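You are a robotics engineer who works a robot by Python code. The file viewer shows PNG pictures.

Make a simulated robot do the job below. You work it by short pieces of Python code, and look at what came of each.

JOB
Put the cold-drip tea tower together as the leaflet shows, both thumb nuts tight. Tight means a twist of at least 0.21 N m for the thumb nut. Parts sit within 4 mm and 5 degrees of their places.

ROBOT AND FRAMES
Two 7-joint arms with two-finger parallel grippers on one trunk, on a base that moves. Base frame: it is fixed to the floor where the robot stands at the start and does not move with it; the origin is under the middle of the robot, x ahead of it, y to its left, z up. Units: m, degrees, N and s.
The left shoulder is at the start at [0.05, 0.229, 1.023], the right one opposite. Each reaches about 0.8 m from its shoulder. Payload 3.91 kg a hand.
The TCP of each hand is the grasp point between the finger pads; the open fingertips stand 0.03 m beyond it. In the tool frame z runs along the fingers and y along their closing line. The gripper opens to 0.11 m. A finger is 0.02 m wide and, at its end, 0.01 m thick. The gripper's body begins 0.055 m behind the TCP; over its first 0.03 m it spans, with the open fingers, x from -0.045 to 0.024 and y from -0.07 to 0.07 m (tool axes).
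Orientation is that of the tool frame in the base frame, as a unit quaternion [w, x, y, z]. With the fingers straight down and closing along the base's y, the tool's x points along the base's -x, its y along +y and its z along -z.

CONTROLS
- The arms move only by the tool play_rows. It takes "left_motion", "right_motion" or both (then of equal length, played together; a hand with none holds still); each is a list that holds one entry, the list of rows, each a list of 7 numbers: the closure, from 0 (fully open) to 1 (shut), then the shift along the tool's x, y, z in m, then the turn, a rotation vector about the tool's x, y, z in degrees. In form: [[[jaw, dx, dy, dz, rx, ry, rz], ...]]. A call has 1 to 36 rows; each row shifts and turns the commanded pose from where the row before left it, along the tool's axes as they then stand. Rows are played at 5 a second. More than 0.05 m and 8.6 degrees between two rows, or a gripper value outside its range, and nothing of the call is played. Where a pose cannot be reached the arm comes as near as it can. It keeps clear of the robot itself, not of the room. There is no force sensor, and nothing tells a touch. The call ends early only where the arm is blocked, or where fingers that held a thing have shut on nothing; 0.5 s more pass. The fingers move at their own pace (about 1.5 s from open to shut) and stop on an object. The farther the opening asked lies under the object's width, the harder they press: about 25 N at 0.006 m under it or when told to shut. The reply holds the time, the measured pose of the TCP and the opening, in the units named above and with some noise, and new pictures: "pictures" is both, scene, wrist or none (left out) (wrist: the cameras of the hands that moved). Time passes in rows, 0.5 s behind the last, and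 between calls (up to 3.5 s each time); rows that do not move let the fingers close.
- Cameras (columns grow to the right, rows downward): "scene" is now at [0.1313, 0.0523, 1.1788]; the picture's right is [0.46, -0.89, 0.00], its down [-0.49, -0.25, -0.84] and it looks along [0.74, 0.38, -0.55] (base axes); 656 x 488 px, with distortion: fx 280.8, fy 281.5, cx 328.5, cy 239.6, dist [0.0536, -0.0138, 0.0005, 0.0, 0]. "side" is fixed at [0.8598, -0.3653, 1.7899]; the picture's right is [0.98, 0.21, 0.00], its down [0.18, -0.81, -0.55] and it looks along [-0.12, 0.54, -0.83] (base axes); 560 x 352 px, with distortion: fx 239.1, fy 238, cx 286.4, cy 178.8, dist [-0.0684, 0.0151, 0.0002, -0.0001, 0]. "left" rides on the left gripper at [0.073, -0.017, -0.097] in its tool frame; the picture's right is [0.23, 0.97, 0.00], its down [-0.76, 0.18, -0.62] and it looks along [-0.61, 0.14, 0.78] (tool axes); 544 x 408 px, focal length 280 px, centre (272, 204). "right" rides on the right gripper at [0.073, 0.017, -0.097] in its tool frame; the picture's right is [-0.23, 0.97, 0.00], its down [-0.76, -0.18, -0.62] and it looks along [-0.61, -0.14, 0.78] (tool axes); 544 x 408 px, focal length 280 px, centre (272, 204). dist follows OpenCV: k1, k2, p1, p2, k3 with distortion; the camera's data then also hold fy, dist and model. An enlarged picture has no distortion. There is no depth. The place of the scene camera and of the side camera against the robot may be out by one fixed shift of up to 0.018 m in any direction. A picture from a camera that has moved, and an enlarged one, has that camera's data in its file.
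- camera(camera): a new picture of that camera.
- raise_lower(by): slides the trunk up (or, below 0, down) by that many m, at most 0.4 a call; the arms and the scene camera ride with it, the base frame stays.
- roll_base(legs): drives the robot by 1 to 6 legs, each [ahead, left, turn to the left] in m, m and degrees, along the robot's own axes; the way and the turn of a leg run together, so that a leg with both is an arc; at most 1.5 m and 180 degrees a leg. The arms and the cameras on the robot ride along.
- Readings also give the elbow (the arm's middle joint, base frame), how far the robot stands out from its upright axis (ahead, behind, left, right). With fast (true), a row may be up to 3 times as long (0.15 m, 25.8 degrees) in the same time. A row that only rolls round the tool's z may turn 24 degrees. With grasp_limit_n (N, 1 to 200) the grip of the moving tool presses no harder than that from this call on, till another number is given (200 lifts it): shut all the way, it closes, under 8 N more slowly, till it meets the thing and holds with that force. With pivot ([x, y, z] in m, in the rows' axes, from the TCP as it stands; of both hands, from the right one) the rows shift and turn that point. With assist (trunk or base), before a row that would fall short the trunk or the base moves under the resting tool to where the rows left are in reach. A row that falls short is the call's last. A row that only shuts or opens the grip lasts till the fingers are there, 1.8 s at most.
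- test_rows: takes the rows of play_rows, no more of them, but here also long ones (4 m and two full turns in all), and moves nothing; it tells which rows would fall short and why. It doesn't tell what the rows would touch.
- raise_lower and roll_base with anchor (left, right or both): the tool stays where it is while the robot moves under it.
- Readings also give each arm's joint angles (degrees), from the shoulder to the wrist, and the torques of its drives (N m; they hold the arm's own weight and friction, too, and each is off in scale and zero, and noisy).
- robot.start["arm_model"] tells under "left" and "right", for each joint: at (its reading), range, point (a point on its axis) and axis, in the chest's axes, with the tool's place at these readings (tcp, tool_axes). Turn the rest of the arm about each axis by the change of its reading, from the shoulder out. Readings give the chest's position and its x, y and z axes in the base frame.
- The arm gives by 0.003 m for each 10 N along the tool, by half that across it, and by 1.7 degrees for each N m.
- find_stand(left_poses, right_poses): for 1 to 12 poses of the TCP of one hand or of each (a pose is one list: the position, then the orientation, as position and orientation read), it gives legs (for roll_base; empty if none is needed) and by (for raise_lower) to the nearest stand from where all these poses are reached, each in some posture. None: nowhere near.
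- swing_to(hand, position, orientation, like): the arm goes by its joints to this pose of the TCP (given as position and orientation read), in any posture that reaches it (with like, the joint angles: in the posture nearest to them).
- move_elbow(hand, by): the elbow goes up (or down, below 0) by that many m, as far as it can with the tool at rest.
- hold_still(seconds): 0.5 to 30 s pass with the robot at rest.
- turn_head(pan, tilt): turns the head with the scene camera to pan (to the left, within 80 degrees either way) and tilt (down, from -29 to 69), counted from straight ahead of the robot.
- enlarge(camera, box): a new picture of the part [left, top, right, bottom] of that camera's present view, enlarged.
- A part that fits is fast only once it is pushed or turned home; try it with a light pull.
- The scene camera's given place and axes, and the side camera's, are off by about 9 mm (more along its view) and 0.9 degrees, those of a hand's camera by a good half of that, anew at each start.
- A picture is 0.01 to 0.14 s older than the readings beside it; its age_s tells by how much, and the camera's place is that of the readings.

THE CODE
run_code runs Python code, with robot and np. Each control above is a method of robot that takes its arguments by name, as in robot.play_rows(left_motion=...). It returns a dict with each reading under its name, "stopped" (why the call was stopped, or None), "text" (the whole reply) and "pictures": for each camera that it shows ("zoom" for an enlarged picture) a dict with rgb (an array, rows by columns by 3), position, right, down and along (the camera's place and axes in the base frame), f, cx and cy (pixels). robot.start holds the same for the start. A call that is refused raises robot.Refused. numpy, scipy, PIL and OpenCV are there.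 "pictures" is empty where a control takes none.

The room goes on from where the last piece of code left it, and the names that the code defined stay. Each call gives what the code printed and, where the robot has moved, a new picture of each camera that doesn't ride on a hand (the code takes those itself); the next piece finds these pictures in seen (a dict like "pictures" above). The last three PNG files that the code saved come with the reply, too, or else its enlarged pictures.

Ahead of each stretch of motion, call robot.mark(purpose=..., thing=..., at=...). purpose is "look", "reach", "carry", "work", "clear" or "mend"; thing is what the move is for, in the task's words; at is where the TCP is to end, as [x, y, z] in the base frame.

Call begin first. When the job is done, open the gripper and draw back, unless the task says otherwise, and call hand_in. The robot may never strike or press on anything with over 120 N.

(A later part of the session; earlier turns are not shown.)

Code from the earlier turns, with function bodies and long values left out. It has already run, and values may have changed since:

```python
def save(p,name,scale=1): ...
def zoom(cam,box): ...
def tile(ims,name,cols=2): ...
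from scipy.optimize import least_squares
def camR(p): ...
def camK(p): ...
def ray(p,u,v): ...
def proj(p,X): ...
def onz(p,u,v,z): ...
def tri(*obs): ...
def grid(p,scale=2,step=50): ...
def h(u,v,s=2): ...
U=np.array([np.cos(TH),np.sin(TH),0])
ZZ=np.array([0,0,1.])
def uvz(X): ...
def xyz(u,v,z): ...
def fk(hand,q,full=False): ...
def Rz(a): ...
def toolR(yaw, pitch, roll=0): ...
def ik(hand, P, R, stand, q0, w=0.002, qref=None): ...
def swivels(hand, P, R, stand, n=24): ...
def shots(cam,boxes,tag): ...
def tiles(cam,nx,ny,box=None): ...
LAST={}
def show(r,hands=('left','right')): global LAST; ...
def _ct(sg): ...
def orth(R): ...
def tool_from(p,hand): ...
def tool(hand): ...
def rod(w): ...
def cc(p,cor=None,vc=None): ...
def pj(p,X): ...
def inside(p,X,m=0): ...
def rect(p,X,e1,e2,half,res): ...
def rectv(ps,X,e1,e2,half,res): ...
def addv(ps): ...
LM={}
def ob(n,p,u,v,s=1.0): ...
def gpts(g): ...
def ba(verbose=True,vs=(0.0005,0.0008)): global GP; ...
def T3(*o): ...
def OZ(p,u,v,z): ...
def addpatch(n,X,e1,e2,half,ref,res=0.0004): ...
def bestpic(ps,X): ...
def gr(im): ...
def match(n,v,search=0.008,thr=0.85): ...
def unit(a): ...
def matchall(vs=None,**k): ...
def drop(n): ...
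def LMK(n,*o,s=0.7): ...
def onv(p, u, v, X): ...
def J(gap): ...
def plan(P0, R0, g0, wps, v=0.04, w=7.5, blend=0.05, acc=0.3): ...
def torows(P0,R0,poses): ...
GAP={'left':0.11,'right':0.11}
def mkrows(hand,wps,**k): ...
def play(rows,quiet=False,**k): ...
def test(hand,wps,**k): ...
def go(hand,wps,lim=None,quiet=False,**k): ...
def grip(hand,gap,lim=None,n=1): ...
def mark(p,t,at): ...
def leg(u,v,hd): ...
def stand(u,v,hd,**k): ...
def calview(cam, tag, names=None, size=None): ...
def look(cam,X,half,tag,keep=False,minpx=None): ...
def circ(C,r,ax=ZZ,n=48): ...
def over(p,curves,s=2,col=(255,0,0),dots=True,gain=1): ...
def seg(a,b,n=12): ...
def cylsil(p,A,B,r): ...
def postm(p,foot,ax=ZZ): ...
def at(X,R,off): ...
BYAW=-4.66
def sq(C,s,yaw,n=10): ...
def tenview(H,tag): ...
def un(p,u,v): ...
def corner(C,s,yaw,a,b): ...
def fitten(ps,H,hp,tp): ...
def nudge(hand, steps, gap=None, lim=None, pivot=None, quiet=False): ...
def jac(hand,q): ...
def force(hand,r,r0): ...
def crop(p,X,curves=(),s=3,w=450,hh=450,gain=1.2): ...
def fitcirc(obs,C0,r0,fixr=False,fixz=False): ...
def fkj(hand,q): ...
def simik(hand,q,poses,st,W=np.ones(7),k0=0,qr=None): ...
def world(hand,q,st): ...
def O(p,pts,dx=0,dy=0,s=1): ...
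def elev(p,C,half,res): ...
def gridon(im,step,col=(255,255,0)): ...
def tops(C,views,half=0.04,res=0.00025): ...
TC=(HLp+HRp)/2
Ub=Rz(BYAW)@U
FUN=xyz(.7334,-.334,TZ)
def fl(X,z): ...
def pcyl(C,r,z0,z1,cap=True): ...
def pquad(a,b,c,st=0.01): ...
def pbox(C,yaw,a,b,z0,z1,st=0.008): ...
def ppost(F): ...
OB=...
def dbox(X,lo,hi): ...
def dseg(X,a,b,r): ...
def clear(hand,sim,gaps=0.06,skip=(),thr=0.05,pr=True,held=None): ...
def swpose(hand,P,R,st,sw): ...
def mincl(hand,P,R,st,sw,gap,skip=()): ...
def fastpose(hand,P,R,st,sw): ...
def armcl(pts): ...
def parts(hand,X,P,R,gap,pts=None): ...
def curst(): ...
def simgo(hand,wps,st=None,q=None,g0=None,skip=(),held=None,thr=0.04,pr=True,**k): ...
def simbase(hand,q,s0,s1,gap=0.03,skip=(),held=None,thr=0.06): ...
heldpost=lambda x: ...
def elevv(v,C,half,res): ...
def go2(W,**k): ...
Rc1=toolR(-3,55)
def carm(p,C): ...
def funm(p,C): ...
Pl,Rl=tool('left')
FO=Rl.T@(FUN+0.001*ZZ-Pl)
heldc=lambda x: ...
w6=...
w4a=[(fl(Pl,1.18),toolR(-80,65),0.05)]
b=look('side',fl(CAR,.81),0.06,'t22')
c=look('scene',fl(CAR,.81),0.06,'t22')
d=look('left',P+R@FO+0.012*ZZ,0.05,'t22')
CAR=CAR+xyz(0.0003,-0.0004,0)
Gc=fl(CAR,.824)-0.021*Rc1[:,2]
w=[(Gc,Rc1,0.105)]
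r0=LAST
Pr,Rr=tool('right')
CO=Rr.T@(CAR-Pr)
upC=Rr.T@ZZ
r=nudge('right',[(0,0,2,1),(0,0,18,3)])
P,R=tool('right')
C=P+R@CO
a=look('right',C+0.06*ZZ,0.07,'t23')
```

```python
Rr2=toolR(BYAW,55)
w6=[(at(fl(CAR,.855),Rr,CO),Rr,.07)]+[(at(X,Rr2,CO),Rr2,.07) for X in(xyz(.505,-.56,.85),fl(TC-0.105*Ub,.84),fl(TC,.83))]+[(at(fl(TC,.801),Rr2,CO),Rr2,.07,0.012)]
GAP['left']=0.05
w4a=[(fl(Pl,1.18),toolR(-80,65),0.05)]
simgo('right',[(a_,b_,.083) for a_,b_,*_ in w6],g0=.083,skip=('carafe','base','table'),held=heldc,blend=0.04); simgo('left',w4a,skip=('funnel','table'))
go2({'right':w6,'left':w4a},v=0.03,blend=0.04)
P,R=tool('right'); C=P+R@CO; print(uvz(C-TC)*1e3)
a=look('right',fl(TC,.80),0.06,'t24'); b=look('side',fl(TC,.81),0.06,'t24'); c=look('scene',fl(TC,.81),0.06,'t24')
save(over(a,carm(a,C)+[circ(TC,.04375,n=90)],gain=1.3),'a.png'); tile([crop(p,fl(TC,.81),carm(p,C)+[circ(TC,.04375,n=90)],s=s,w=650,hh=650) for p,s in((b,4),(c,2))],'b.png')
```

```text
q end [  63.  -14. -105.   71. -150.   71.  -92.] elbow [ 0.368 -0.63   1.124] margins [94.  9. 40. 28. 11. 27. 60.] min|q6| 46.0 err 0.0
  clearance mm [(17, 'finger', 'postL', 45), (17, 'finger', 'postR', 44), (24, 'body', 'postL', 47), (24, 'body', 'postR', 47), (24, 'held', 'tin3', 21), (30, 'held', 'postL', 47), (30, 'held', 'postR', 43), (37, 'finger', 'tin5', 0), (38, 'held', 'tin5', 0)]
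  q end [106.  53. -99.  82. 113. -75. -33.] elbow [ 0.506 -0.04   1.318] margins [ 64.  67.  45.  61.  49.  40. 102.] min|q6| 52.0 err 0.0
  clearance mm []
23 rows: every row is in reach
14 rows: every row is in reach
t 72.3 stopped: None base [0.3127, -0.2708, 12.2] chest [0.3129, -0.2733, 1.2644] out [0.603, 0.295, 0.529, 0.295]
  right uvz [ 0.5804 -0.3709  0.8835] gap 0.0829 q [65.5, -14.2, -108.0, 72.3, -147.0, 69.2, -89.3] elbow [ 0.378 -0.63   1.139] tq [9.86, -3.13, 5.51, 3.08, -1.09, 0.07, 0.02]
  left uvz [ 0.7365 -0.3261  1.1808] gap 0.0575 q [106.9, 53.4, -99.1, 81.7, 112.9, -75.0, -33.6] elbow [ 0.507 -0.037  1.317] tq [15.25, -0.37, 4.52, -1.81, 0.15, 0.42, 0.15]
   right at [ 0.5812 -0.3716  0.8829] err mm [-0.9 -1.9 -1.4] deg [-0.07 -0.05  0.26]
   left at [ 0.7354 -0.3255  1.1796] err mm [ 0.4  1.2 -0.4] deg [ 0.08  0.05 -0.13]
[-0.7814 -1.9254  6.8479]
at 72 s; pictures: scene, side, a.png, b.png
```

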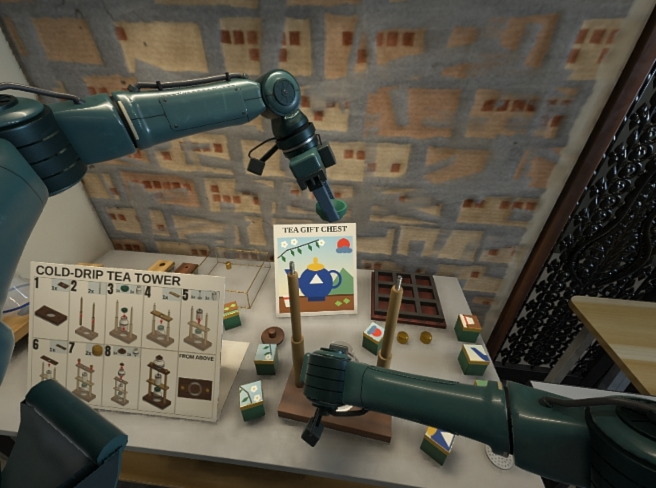

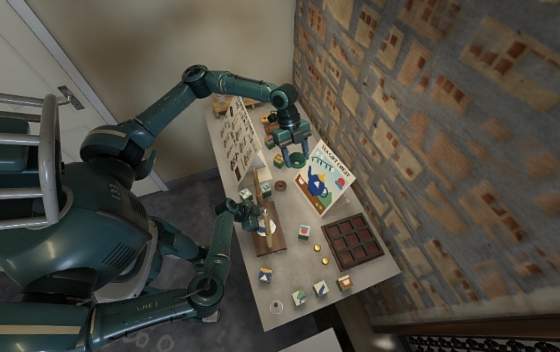

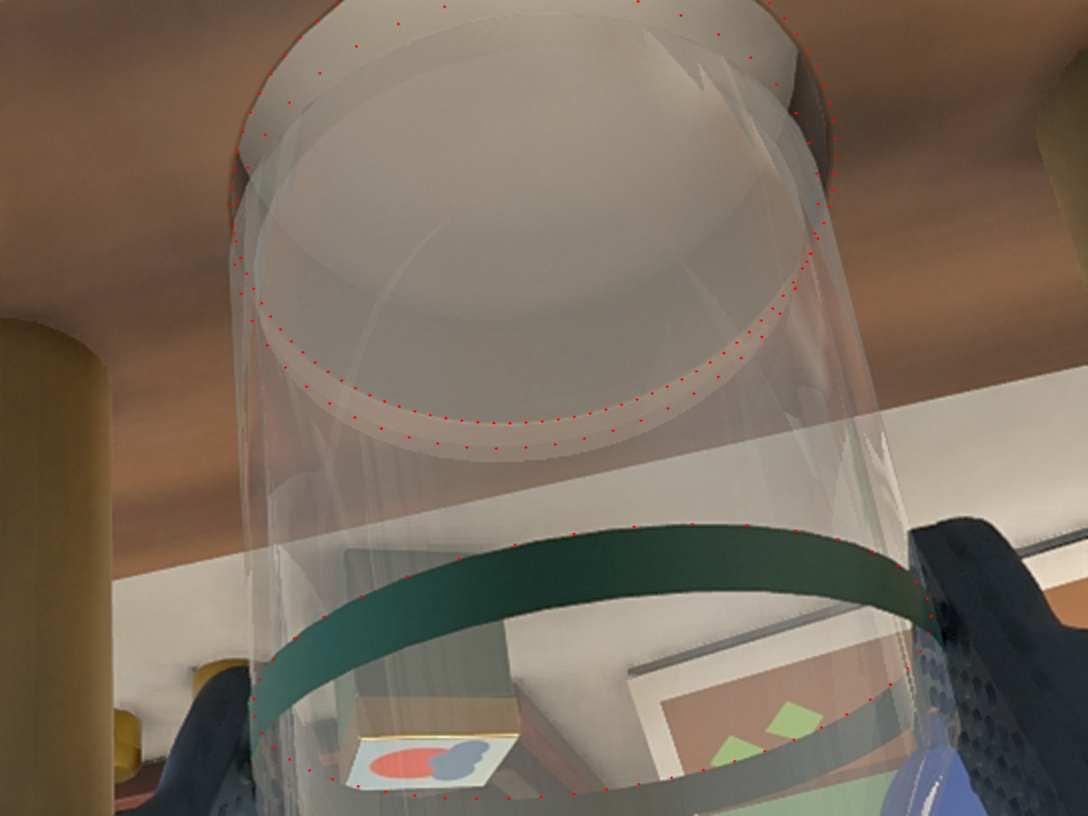

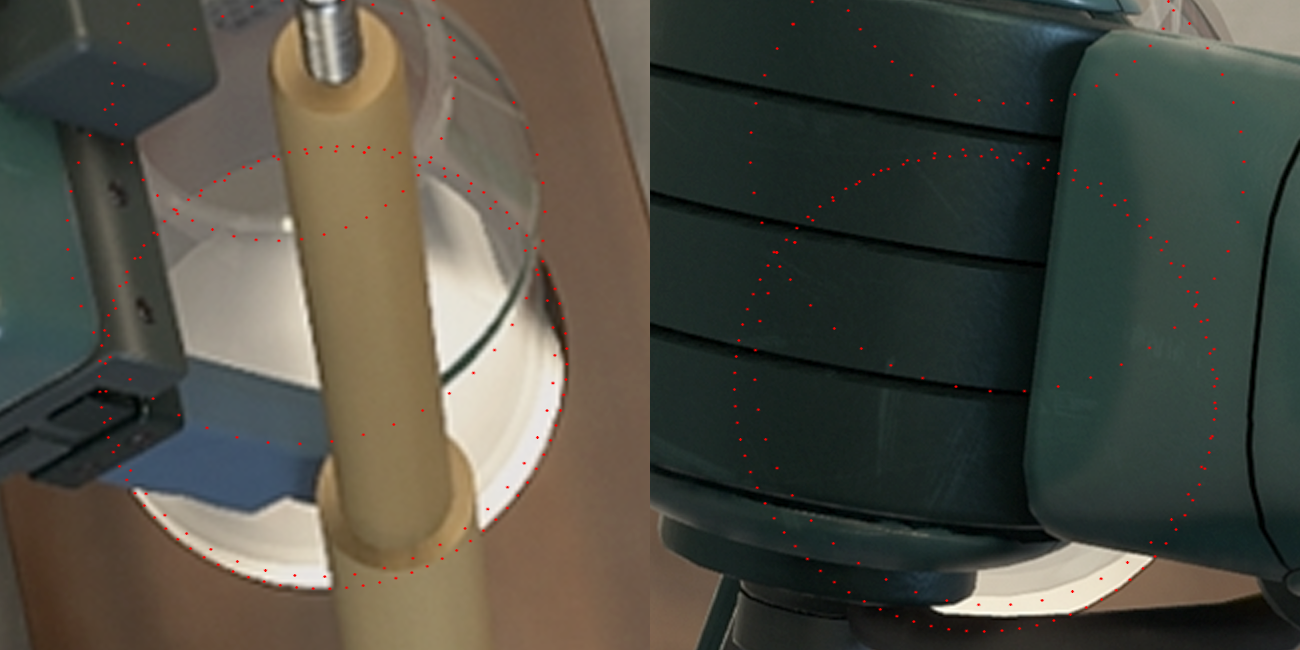

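```python
def fitaxis(items,C0,ax0=ZZ,pri=(20,10)):
    # items: (observations, height along the axis, radius)
    it=[([ray(cc(p),u,v) for p,u,v in o],z,r) for o,z,r in items]
    def pose(x): return C0+xyz(*x[:3])/1e3,rod(np.radians(xyz(x[3],x[4],0)))@ax0
    def f(x):
        C,ax=pose(x); e=[]
        for rays,z,r in it:
            c=C+z*ax
            for o,d in rays:
                X=o+d*((c-o)@ax)/(d@ax); n=unit(X-c); t=np.cross(ax,n); e.append((np.linalg.norm(X-c)-r)*1e3*abs(unit(np.cross(t,d))@n)*np.sqrt(0.2/np.linalg.norm(X-o)))
        return np.r_[e,0.2*x[:3]/pri[0],0.2*x[3:]/pri[1]]
    s=least_squares(f,np.zeros(5),loss='soft_l1',f_scale=0.3); print('d mm',s.x[:3].round(2),'tilt about u,v',s.x[3:].round(2),'rms',np.std(s.fun[:-5]).round(2),'max',abs(s.fun).max().round(2)); return pose(s.x)
def OC(p,pts,dx=0): return [(p,*un(p,u-dx,v)) for u,v in pts]
Cf,axf=fitaxis([(O(a,[(540,12),(400,38),(300,115),(510,461),(400,437),(650,430),(330,392),(740,375)],s=2)+OC(b,[(320,573),(200,545),(553,400),(500,498)]),0,.0415),
(O(a,[(690,524),(520,543),(350,603),(270,668),(850,541),(920,578),(480,799),(650,784),(800,735)],s=2),.067,.042),(OC(b,[(445,385),(535,240),(510,320)]),.070,.042),(OC(b,[(290,232),(180,197)]),.126,.0287)],C)
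print(uvz(Cf-TC)*1e3)
_=fitcirc(O(a,[(510,423),(400,400),(650,395),(832,140),(230,200),(270,72),(790,30)],s=2),TC,.04375,fixr=True)
```

```text
d mm [ 1.96  0.82 -0.12] tilt about u,v [ 0.18 -0.8 ] rms 0.59 max 1.32
[ 1.1759 -1.1035  6.7248]
circle [ 0.594  -0.3708  0.7922] d mm [ 0.39 -0.11 -0.56] r 43.75 rms 0.48
at 72 s; pictures: none, as the robot has not moved
```

```python
r0=LAST; P,R=tool('right'); CO=R.T@(Cf-P)
_=fitcirc(O(a,[(520,321),(400,293),(660,285),(245,160),(797,60)],s=2),fl(TC,.768),.04375,fixr=True)
r=nudge('right',[(-0.8,1.0,-3,2,(0,0.6,0)),(0,0,-12,3)],pivot=CO); F=force('right',r,r0)
if F[2]>-4:
    r=nudge('right',[(0,0,-13,3),(0,0,-4,2)],pivot=CO); F=force('right',r,r0)
P,R=tool('right'); C=P+R@CO; print(uvz(C-TC)*1e3)
a=look('right',fl(TC,.80),0.06,'t25'); save(over(a,carm(a,C)+[circ(TC,.04375,n=90)],gain=1.3),'a.png')
```

```text
circle [ 0.5963 -0.3705  0.7674] d mm [ 2.68  0.2  -0.64] r 43.75 rms 1.12
t 73.7 stopped: None base [0.3127, -0.2708, 12.2] chest [0.3131, -0.2731, 1.2644] out [0.603, 0.295, 0.53, 0.295]
  right uvz [ 0.5804 -0.3702  0.8699] gap 0.0829 q [64.0, -14.9, -109.1, 69.9, -148.0, 67.5, -89.1] elbow [ 0.368 -0.627  1.13 ] tq [8.24, -3.37, 4.61, 3.4, 0.29, 0.33, -0.02]
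  moved mm [  0.6   1.6 -13.7] deg [0.05 0.01 0.05] now [ 0.5818 -0.3701  0.8692]
  hand pushes (N, uvz) [-2.1  0.2 -1.3] twist [-0.2   1.   -0.14]
t 74.9 stopped: None base [0.3127, -0.2708, 12.2] chest [0.313, -0.2732, 1.2644] out [0.603, 0.295, 0.53, 0.295]
  right uvz [ 0.581  -0.3692  0.8544] gap 0.0829 q [62.3, -15.7, -110.4, 67.0, -149.0, 65.5, -88.8] elbow [ 0.368 -0.619  1.12 ] tq [7.53, -3.41, 4.03, 3.43, 0.34, 0.17, -0.06]
  moved mm [ -0.9   0.9 -15.7] deg [-0.11  0.06  0.02] now [ 0.581  -0.3691  0.8535]
  hand pushes (N, uvz) [-1.9  1.  -3.8] twist [-0.24  0.85 -0.11]
[  0.9361   1.3559 -22.6978]
at 75 s; pictures: scene, side, a.png
```

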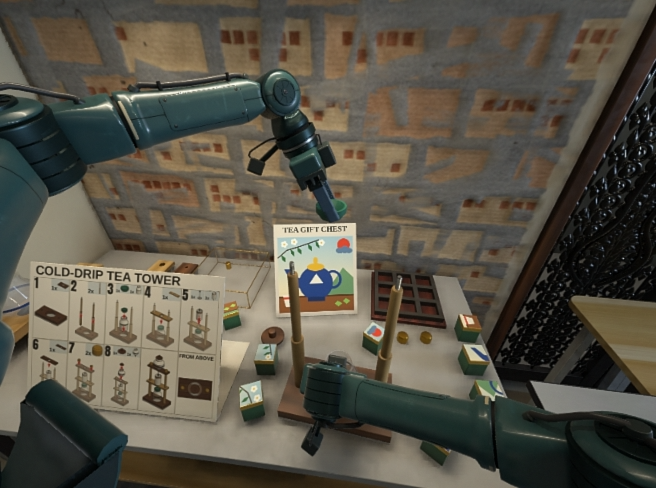

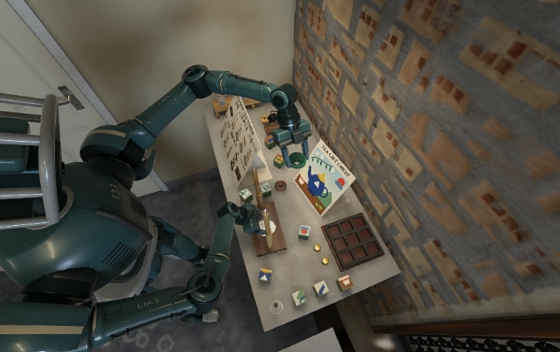

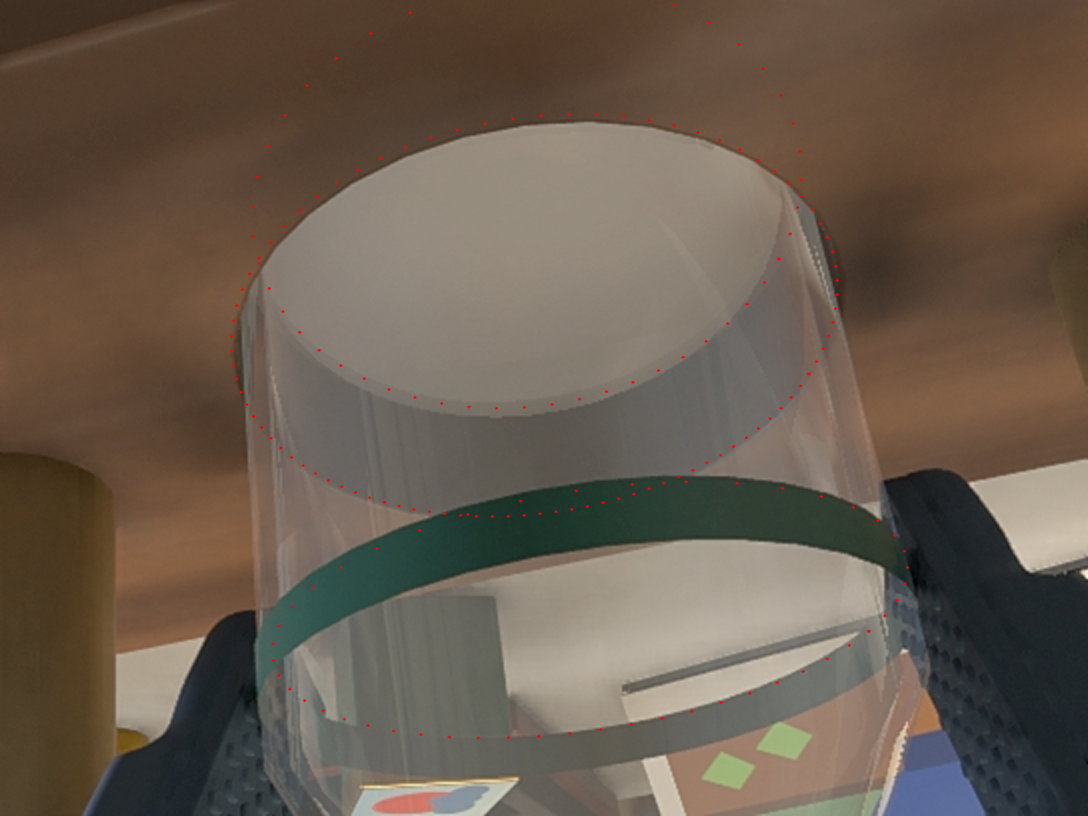

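```python
r=nudge('right',[(0,0,-1.5,1)],pivot=CO); F=force('right',r,r0)
P,R=tool('right')
CIN=fl(TC,.768); OB['carafe']=OB['carafe']-CAR+CIN; OB.pop('funnel')
PARK=xyz(.385,-.72,1.03)
wr=[(P-0.085*R[:,2],R,0.098),(xyz(.46,-.46,0.98),toolR(5,57),0.098),(PARK,toolR(30,62),0.098)]
o=simgo('right',wr,g0=0.098)
Rf2=toolR(BYAW,65); Pl,Rl=tool('left')
d=look('left',Pl+Rl@FO+0.012*ZZ,0.05,'t26'); save(over(d,funm(d,Pl+Rl@FO),gain=1.3),'a.png')
mark('clear','carafe',PARK)
grip('right',0.098)
go('right',wr)
b=look('side',CIN+.126*ZZ,0.05,'t27'); c=look('scene',CIN+.1*ZZ,0.06,'t27'); e=look('right',CIN+.1*ZZ,0.06,'t27')
def carm(p,C): return [circ(C,.0415),circ(C+ZZ*.067,.042),circ(C+ZZ*.126,.0287)]
tile([crop(p,CIN+.1*ZZ,carm(p,CIN),s=s,w=650,hh=650) for p,s in((b,4),(c,2),(e,2))],'b.png')
```

```text
t 75.3 stopped: None base [0.3127, -0.2708, 12.2] chest [0.313, -0.2733, 1.2644] out [0.603, 0.295, 0.53, 0.295]
  right uvz [ 0.5811 -0.3709  0.8516] gap 0.0829 q [62.2, -15.7, -110.5, 66.9, -149.0, 65.4, -88.8] elbow [ 0.367 -0.621  1.123] tq [7.19, -2.91, 3.47, 3.31, 0.17, 0.16, 0.01]
  moved mm [-0.7 -1.3 -1.3] deg [ 0.05 -0.06 -0.03] now [ 0.5802 -0.3705  0.8522]
  hand pushes (N, uvz) [-2.3  0.6 -5.6] twist [-0.15  0.38 -0.1 ]
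  q end [ 103.   76. -121.  136. -108.   48. -166.] elbow [ 0.076 -0.94   1.276] margins [67.  7. 26.  5. 15. 33.  6.] min|q6| 48.0 err 0.0
  clearance mm [(6, 'finger', 'carafe', 1), (9, 'finger', 'postR', 0), (10, 'finger', 'postL', 0), (15, 'body', 'carafe', 0), (26, 'body', 'postR', 0), (27, 'body', 'postL', 0), (32, 'finger', 'base', 0)]
t 75.9 stopped: None base [0.3126, -0.2709, 12.2] chest [0.3127, -0.2735, 1.2644] out [0.603, 0.295, 0.529, 0.295]
  right uvz [ 0.5782 -0.3707  0.8504] gap 0.0977 q [62.2, -15.8, -110.3, 66.7, -148.0, 65.5, -89.5] elbow [ 0.367 -0.62   1.121] tq [9.25, -3.48, 4.64, 2.37, -0.56, 0.11, -0.02]
16 rows: every row is in reach
t 79.4 stopped: None base [0.3127, -0.2708, 12.2] chest [0.3133, -0.2726, 1.2619] out [0.603, 0.295, 0.529, 0.592]
  right uvz [ 0.3841 -0.7185  1.0295] gap 0.0977 q [99.8, 77.0, -116.5, 137.2, -108.3, 49.6, -165.0] elbow [ 0.075 -0.941  1.268] tq [5.45, -1.31, 4.73, 1.71, -0.16, -0.27, 0.07]
  at [ 0.384  -0.7175  1.0295] err mm [-1.   2.5 -0.5] deg [-0.02  0.05 -0.31]
at 79 s; pictures: scene, side, a.png, b.png
```

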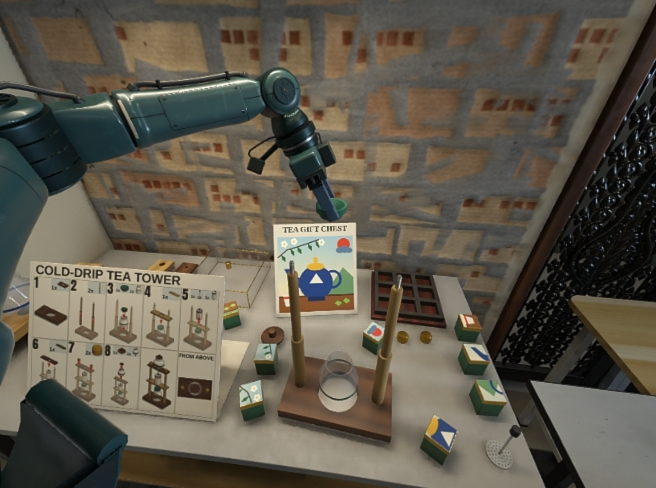

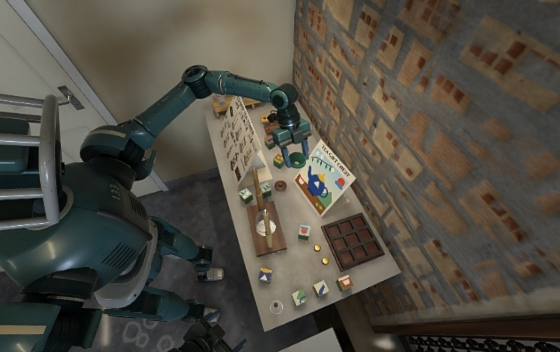

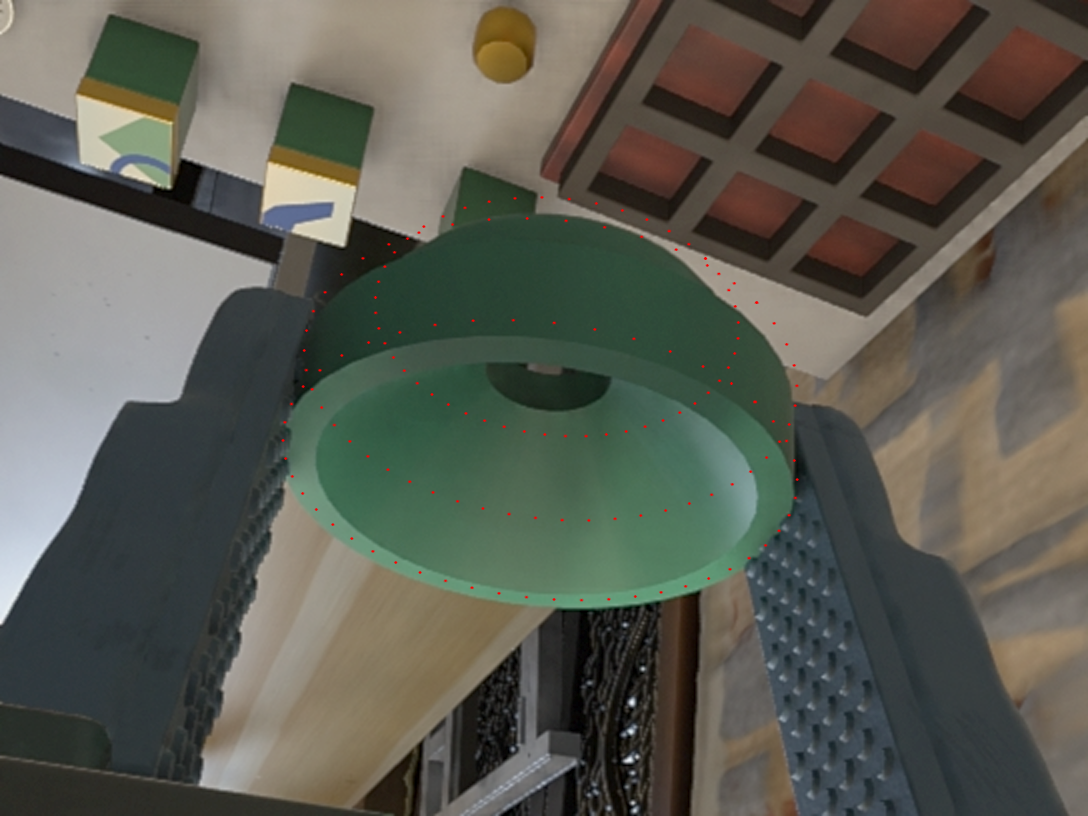

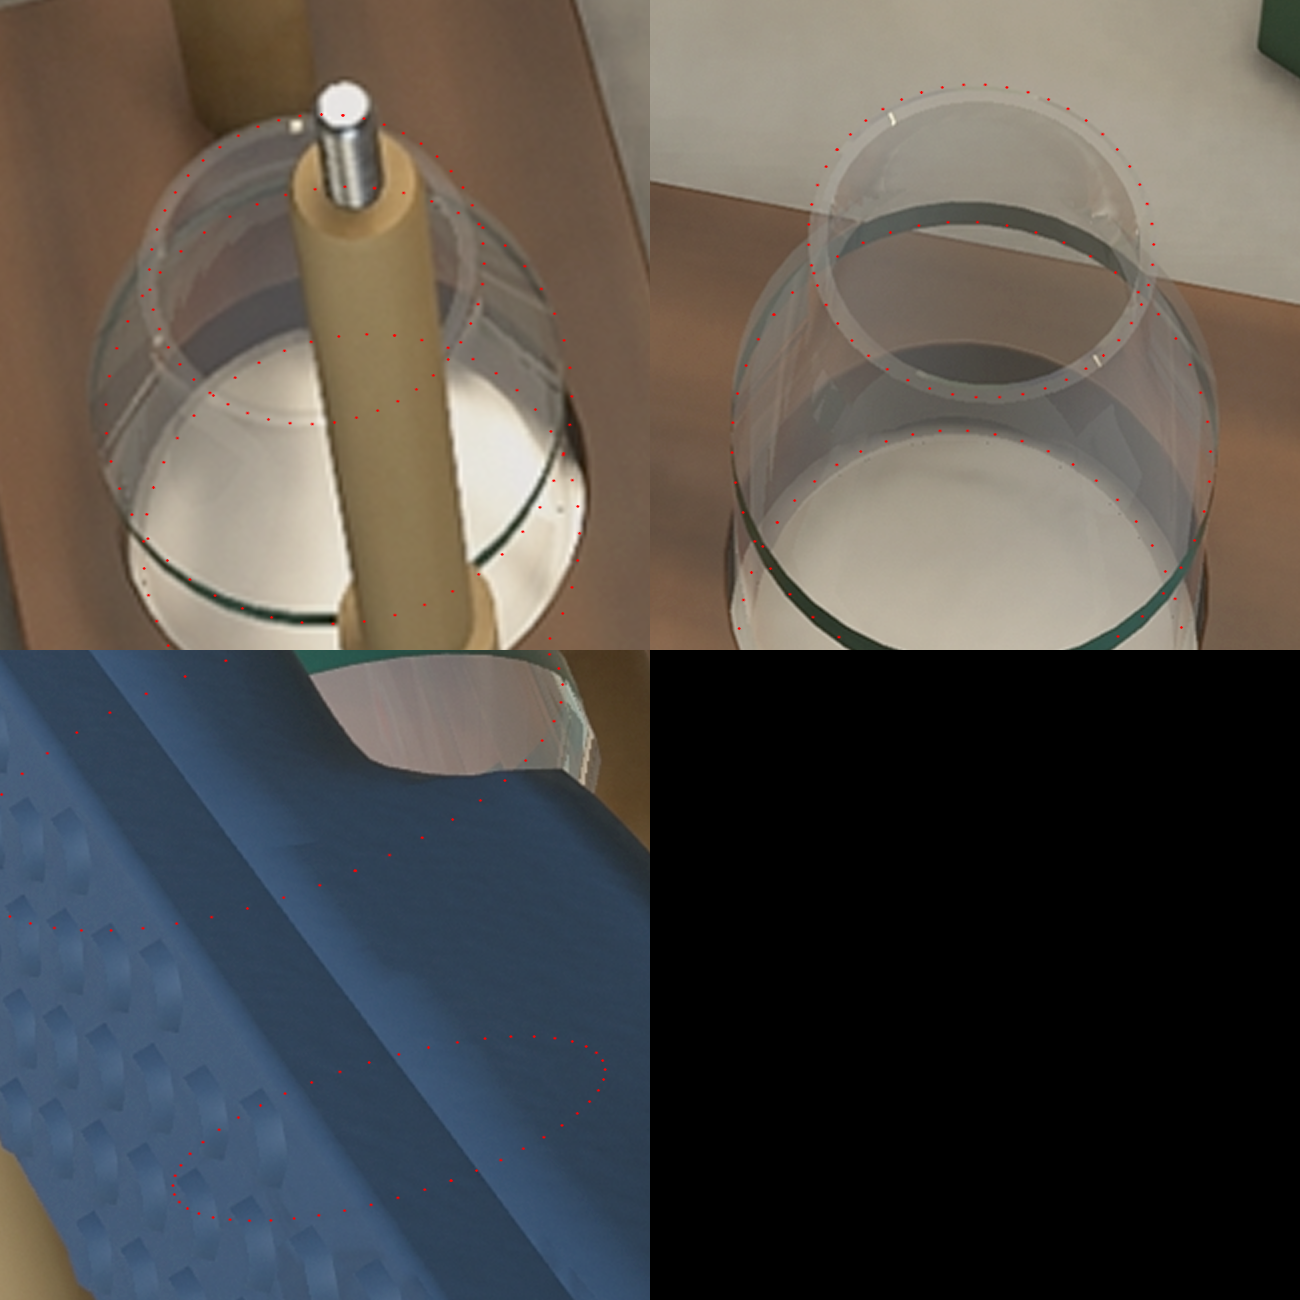

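```python
MO,_=fitcirc(OC(c,[(328,87),(161,235),(338,402),(504,255),(215,125),(455,135),(450,365),(210,352)])+OC(b,[(139,285),(290,423),(482,260),(270,117),(190,165),(180,378)]),CIN+.126*ZZ,.0287)
Pl,Rl=tool_from(d,'left')
Ff,axF=fitaxis([(O(d,[(530,336),(400,345),(300,405),(289,470),(400,562),(590,608),(750,570),(794,490),(740,402),(650,358)],s=2),.023,.0298)],Pl+Rl@FO,pri=(20,1))
_=fitcirc(O(d,[(540,213),(450,234),(640,235),(700,275)],s=2),Ff,.023,fixz=True)
FO=Rl.T@(Ff-Pl); print(FO,'tip corner over funnel foot',((Pl+Rl@[.01,0,.03])-Ff)[2])
Pl,Rl=tool('left')
w4=[(xyz(.60,-.368,1.17),toolR(-20,65),0.05),(at(MO+0.14*ZZ,Rf2,FO),Rf2,0.05),(at(MO+0.04*ZZ,Rf2,FO),Rf2,0.05),(at(MO+0.006*ZZ,Rf2,FO),Rf2,0.05,0.012)]
o=simgo('left',[(a_,b_,.058) for a_,b_,*_ in w4],g0=.058)
```

```text
circle [ 0.5923 -0.371   0.8952] d mm [-1.29 -0.3   1.15] r 28.89 rms 0.34
d mm [ 0.77 -0.04  1.09] tilt about u,v [ 0.57 -0.76] rms 0.34 max 0.92
circle [ 0.7367 -0.3318  1.144 ] d mm [-0.69  0.93  0.  ] r 20.8 rms 0.09
[0.0081 0.0007 0.0353] tip corner over funnel foot 0.004019988737197888
  q end [  91.   40. -123.  119.   47.  -67.  110.] elbow [ 0.542 -0.106  1.257] margins [52. 63. 24. 17. 51. 39. 62.] min|q6| 67.0 err 0.0
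  clearance mm [(12, 'finger', 'carafe', 37), (19, 'body', 'postR', 26), (21, 'body', 'postL', 26), (28, 'finger', 'postR', 37), (30, 'finger', 'postL', 35)]
at 79 s; pictures: none, as the robot has not moved
```

```python
mark('carry','funnel',at(MO-0.007*ZZ,Rf2,FO))
go('left',w4,v=0.035)
P,R=tool('left'); C=P+R@FO; print(uvz(C-MO)*1e3)
d=look('left',MO,0.05,'t28'); b=look('side',MO,0.05,'t28')
save(over(d,funm(d,C)+[circ(MO,.0288,n=90)],gain=1.3),'a.png'); save(crop(b,MO,funm(b,C)+[circ(MO,.0288,n=90)],s=4,w=650,hh=650),'b.png')
```

```text
20 rows: every row is in reach
t 83.8 stopped: None base [0.3127, -0.2708, 12.2] chest [0.3139, -0.2727, 1.2634] out [0.458, 0.295, 0.485, 0.591]
  left uvz [ 0.5827 -0.3733  0.9346] gap 0.0575 q [89.7, 40.0, -122.1, 118.6, 45.9, -68.2, 109.6] elbow [ 0.542 -0.108  1.251] tq [13.17, 1.03, 3.64, -0.21, -0.53, 0.06, 0.07]
  at [ 0.5841 -0.374   0.935 ] err mm [-0.6 -2.9 -1.6] deg [-0.17 -0.29  0.14]
[-0.4137 -2.9981  4.4301]
at 84 s; pictures: scene, side, a.png, b.png
```

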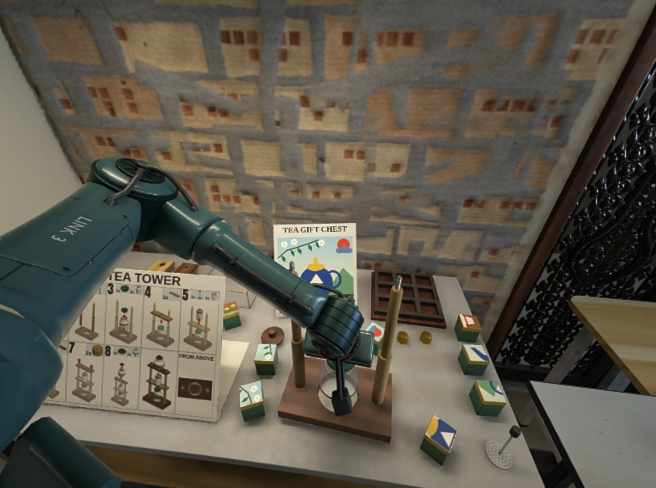

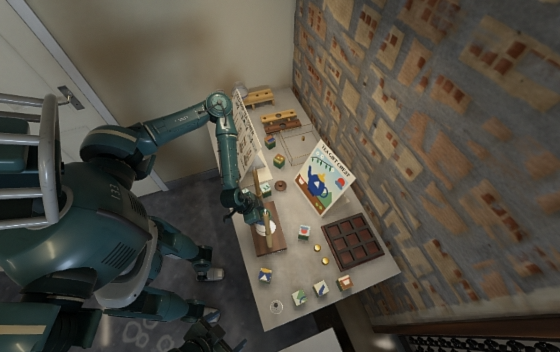

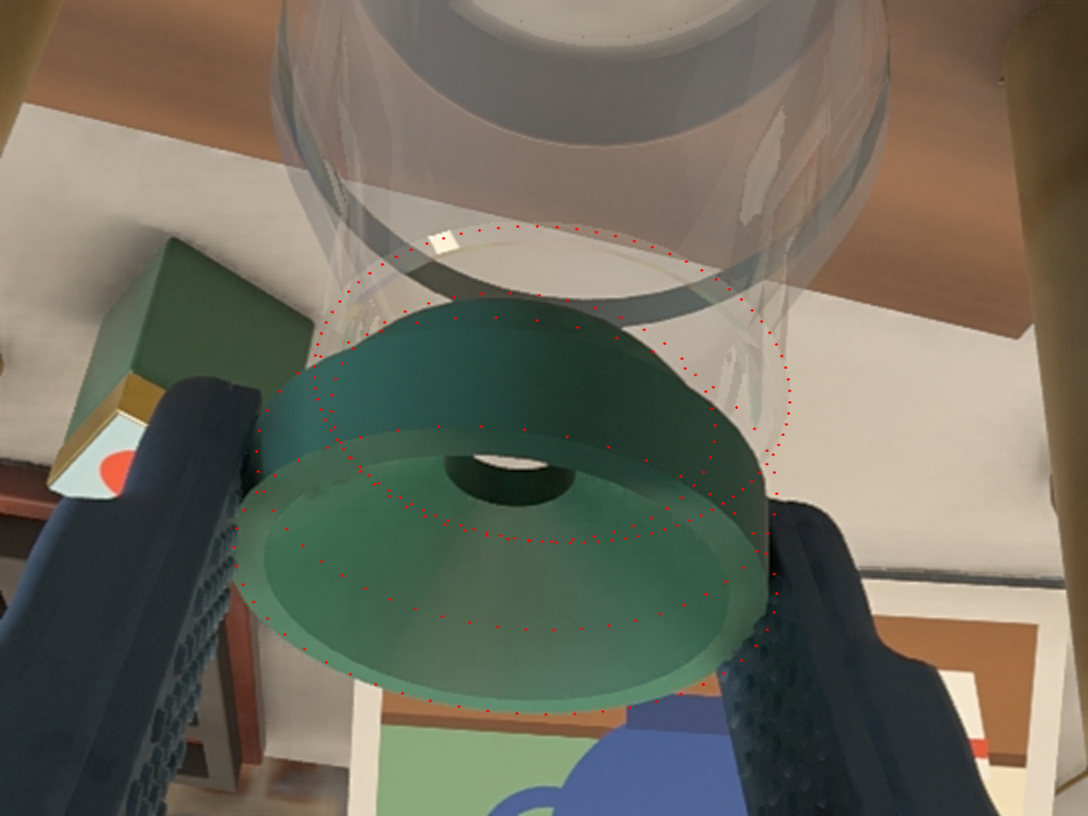

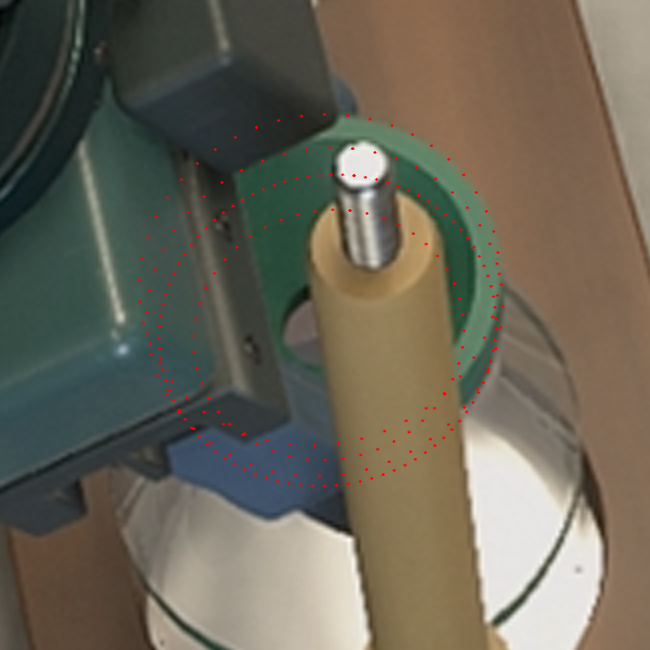

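```python
r0=LAST
r=nudge('left',[(0.2,2.8,-3,2),(0,0,-8.5,3)],pivot=FO); force('left',r,r0)
P,R=tool('left'); C=P+R@FO; print(uvz(C-MO)*1e3)
mark('clear','funnel',P-0.08*R[:,2])
grip('left',0.076,lim=200)
d=look('left',MO,0.05,'t29'); FIN=MO-0.010*ZZ
save(over(d,funm(d,FIN),gain=1.3),'a.png')
OB['funnel']=pcyl(MO,.03,MO[2],MO[2]+.013)
SH=(LM['sh0']+xyz(.794,.2898,.7856))/2; print(uvz(SH))
SYAW=-2.6
for pit in(90,82):
  Rs=toolR(SYAW,pit); Gs=fl(SH,.779)-0.0229*Rs[:,1]-0.019*Rs[:,2]; SO=Rs.T@(SH-Gs); Rs2=toolR(BYAW-90,pit)
  for st in [(0.24,-0.03,-25,1.264),(0.26,-0.03,-15,1.264),(0.26,0.0,-25,1.264),(0.26,0.0,-25,1.22)]:
    print(pit,st,[(sw,mincl('left',Gs,Rs,st,sw,.03,('shelf','top'))) for sw in(90,110,130)],[t[2][3].round() for t in swivels('left',Gs,Rs,st)][:1])
  for st in [(0.16,-0.25,-25,1.264),(0.12,-0.40,-20,1.264),(0.12,-0.25,-25,1.264),(0.18,-0.15,-35,1.264)]:
    print('  place',st,[(sw,mincl('left',at(fl(TC,.955),Rs2,SO),Rs2,st,sw,.03)) for sw in(70,90,110,130)])
zz=look('side',xyz(.2,-.42,.65),0.45,'t29'); save(zz,'b.png',2)
```

```text
t 85.2 stopped: None base [0.3127, -0.2708, 12.2] chest [0.3139, -0.2728, 1.2634] out [0.459, 0.295, 0.486, 0.591]
  left uvz [ 0.5855 -0.3704  0.9235] gap 0.0575 q [88.1, 40.1, -122.5, 117.5, 44.2, -67.2, 109.7] elbow [ 0.538 -0.104  1.247] tq [13.39, 0.51, 3.41, 0.49, -0.38, -0.07, 0.07]
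  moved mm [  2.1   0.4 -11.8] deg [-0.07  0.04 -0.15] now [ 0.5863 -0.3736  0.9232]
  hand pushes (N, uvz) [-2.2  0.2  1.3] twist [ 0.15 -0.18  0.07]
[ 1.6819 -2.6363 -7.3649]
t 86.1 stopped: None base [0.3127, -0.2708, 12.2] chest [0.3145, -0.2733, 1.2669] out [0.461, 0.295, 0.484, 0.591]
  left uvz [ 0.5851 -0.3703  0.923 ] gap 0.0755 q [88.0, 39.7, -123.1, 117.1, 43.8, -66.9, 110.3] elbow [ 0.542 -0.108  1.248] tq [13.63, 0.52, 3.49, 0.55, -0.32, -0.06, 0.06]
[0.879  0.2857 0.7855]
90 (0.24, -0.03, -25, 1.264) [(90, (27, 'fore', 'leaflet')), (110, (50, 'fore', 'leaflet')), (130, (70, 'fore', 'leaflet'))] [np.float64(46.0)]
90 (0.26, -0.03, -15, 1.264) [(90, (27, 'fore', 'leaflet')), (110, (47, 'fore', 'leaflet')), (130, (64, 'fore', 'leaflet'))] [np.float64(40.0)]
90 (0.26, 0.0, -25, 1.264) [(90, (35, 'fore', 'leaflet')), (110, (62, 'fore', 'leaflet')), (130, (85, 'fore', 'leaflet'))] [np.float64(57.0)]
90 (0.26, 0.0, -25, 1.22) [(90, (30, 'fore', 'leaflet')), (110, (57, 'fore', 'leaflet')), (130, (82, 'fore', 'leaflet'))] [np.float64(65.0)]
  place (0.16, -0.25, -25, 1.264) [(70, (-7, 'fore', 'postL')), (90, (7, 'fore', 'postL')), (110, (24, 'fore', 'postL')), (130, (38, 'fore', 'postL'))]
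  place (0.12, -0.4, -20, 1.264) [(70, (12, 'fore', 'postL')), (90, (18, 'fore', 'postL')), (110, (31, 'fore', 'postL')), (130, (41, 'wrist', 'postL'))]
  place (0.12, -0.25, -25, 1.264) [(70, (2, 'fore', 'postL')), (90, (11, 'fore', 'postL')), (110, (26, 'fore', 'postL')), (130, (38, 'fore', 'postL'))]
  place (0.18, -0.15, -35, 1.264) [(70, (-13, 'fore', 'postL')), (90, (4, 'fore', 'postL')), (110, (21, 'fore', 'postL')), (130, (35, 'fore', 'postL'))]
82 (0.24, -0.03, -25, 1.264) [(90, (15, 'fore', 'leaflet')), (110, (41, 'fore', 'leaflet')), (130, (63, 'fore', 'leaflet'))] [np.float64(58.0)]
82 (0.26, -0.03, -15, 1.264) [(90, (15, 'fore', 'leaflet')), (110, (39, 'fore', 'leaflet')), (130, (60, 'fore', 'leaflet'))] [np.float64(54.0)]
82 (0.26, 0.0, -25, 1.264) [(90, (27, 'fore', 'leaflet')), (110, (53, 'fore', 'leaflet')), (130, (75, 'fore', 'leaflet'))] [np.float64(67.0)]
82 (0.26, 0.0, -25, 1.22) [(90, (24, 'fore', 'leaflet')), (110, (50, 'fore', 'leaflet')), (130, (72, 'fore', 'leaflet'))] [np.float64(74.0)]
  place (0.16, -0.25, -25, 1.264) [(70, (-7, 'fore', 'postL')), (90, (1, 'fore', 'postL')), (110, (11, 'fore', 'postL')), (130, (15, 'wrist', 'postL'))]
  place (0.12, -0.4, -20, 1.264) [(70, (6, 'fore', 'postL')), (90, (10, 'fore', 'postL')), (110, (15, 'wrist', 'postL')), (130, (15, 'wrist', 'postL'))]
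  place (0.12, -0.25, -25, 1.264) [(70, (-2, 'fore', 'postL')), (90, (4, 'fore', 'postL')), (110, (13, 'fore', 'postL')), (130, (15, 'wrist', 'postL'))]
  place (0.18, -0.15, -35, 1.264) [(70, (-13, 'fore', 'postL')), (90, (-2, 'fore', 'postL')), (110, (10, 'fore', 'postL')), (130, (15, 'wrist', 'postL'))]
at 86 s; pictures: scene, side, a.png, b.png
```

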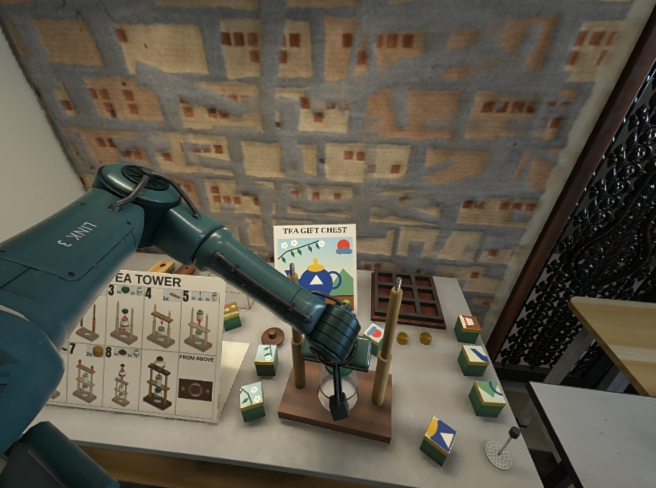

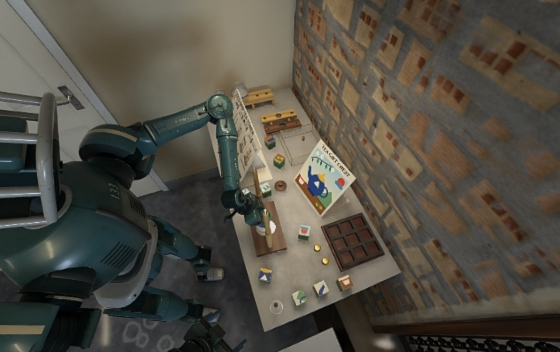

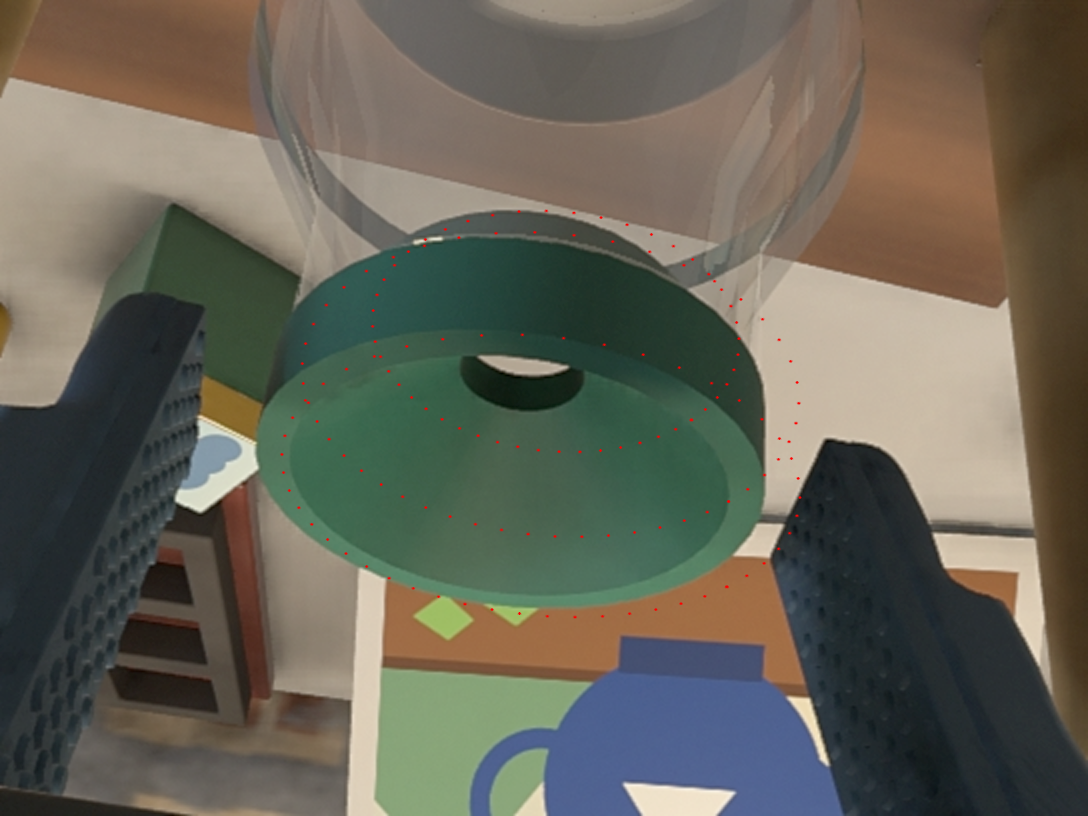

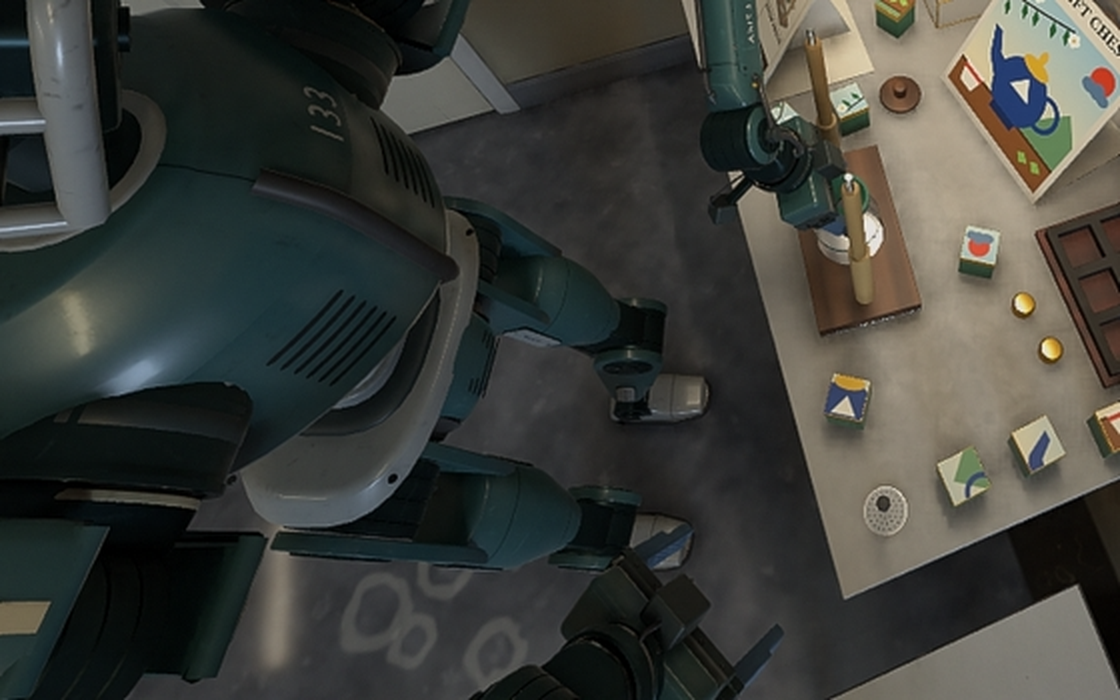

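```python
def onplane(p,u,v,X0,n): o,d=ray(cc(p),u,v); return o+d*((X0-o)@n)/(d@n)
c0=xyz(.1217,-.395,0); yb=Rz(12.2)@[0,1,0]
for n,uv,y in(('pelvis',(478,240),.08),('belly',(495,345),0),('hipL',(500,240),.12),('thighL',(590,275),.11),('kneeL',(665,330),.11),('thighR',(545,480),-.11),('footL',(710,395),.11)):
    print(n,Rz(-12.2)@(onplane(zz,*h(*uv),c0+y*yb,yb)-c0))
stA2=(0.25,-0.015,-25,1.264)
P,R=tool('left')
Rs=toolR(SYAW,90); Gs=fl(SH,.779)-0.0229*Rs[:,1]-0.019*Rs[:,2]; SO=Rs.T@(SH-Gs); Rs2=toolR(BYAW-90,90)
w1=[(P+0.04*ZZ-0.012*U,R,0.076),(xyz(.56,-.368,1.10),toolR(BYAW,76),0.04),(xyz(.60,-.33,1.21),toolR(0,86),0.028)]
o=simgo('left',w1)
simbase('left',o[-1][0],curst(),stA2); simbase('right',LAST['right_joint angles'],curst(),stA2,0.098)
w2=[(fl(Gs,1.10),Rs,0.028),(Gs+0.06*ZZ,Rs,0.028),(Gs+0.03*ZZ,Rs,0.028,0.015)]
o2=simgo('left',w2+[(Gs,Rs,.028)],stA2,o[-1][0],0.028)
stB2=(0.14,-0.30,-25,1.264)
w3=[(fl(Gs,1.05),Rs,0.012),(xyz(.76,.02,1.22),toolR(-70,90),0.012)]
o3=simgo('left',w3,stA2,o2[-1][0],0.012,skip=('shelf','table','top'))
simbase('left',o3[-1][0],stA2,stB2)
w4=[(at(fl(TC,1.19),Rs2,SO),Rs2,0.012),(at(fl(TC,.955),Rs2,SO),Rs2,0.012)]
o4=simgo('left',w4,stB2,o3[-1][0],0.012)
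```

```text
pelvis [0.092  0.08   1.0335]
belly [ 0.0966 -0.      0.954 ]
hipL [0.058  0.12   0.9301]
thighL [0.1303 0.11   0.8418]
kneeL [0.1582 0.11   0.6009]
thighR [ 0.1314 -0.11    0.8422]
footL [0.1278 0.11   0.143 ]
  q end [ 120.   51. -102.  109.  107.  -94.   76.] elbow [ 0.496 -0.045  1.368] margins [50. 63. 24. 18. 57. 21. 62.] min|q6| 67.0 err 0.0
  clearance mm [(6, 'finger', 'funnel', 2), (8, 'finger', 'carafe', 0), (17, 'finger', 'postR', 3), (19, 'body', 'postR', 0), (21, 'body', 'postL', 0), (21, 'finger', 'postL', 0)]
  base move: left ends [0.7324 0.0078 1.2071]
  clearance mm [(49, 'finger', 'postL', 2)]
  base move: right ends [ 0.4809 -0.359   1.0257]
  clearance mm []
  q end [  68.   54. -117.   52.  110.  -48.   15.] elbow [0.656 0.315 1.184] margins [50. 73. 28. 35. 54. 21. 97.] min|q6| 48.0 err 0.0
  clearance mm [(-1, 'finger', 'shelf', 53), (10, 'finger', 'table', 53), (10, 'finger', 'top', 53)]
  q end [ 119.   51. -101.  100.  110.  -98.    4.] elbow [0.658 0.299 1.362] margins [ 51.  74.  28.  43.  54.  17. 144.] min|q6| 48.0 err 0.0
  clearance mm []
  base move: left ends [ 0.65  -0.265  1.22 ]
  clearance mm []
  q end [  92.   33. -113.  106.   86.  -69.    4.] elbow [ 0.592 -0.09   1.267] margins [ 51.  56.  34.  35.  53.  17. 168.] min|q6| 69.0 err 0.0
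  clearance mm [(19, 'cam', 'postL', 32), (22, 'fore', 'postL', 32), (29, 'finger', 'funnel', 32), (31, 'body', 'postR', 32)]
at 86 s; pictures: none, as the robot has not moved
```

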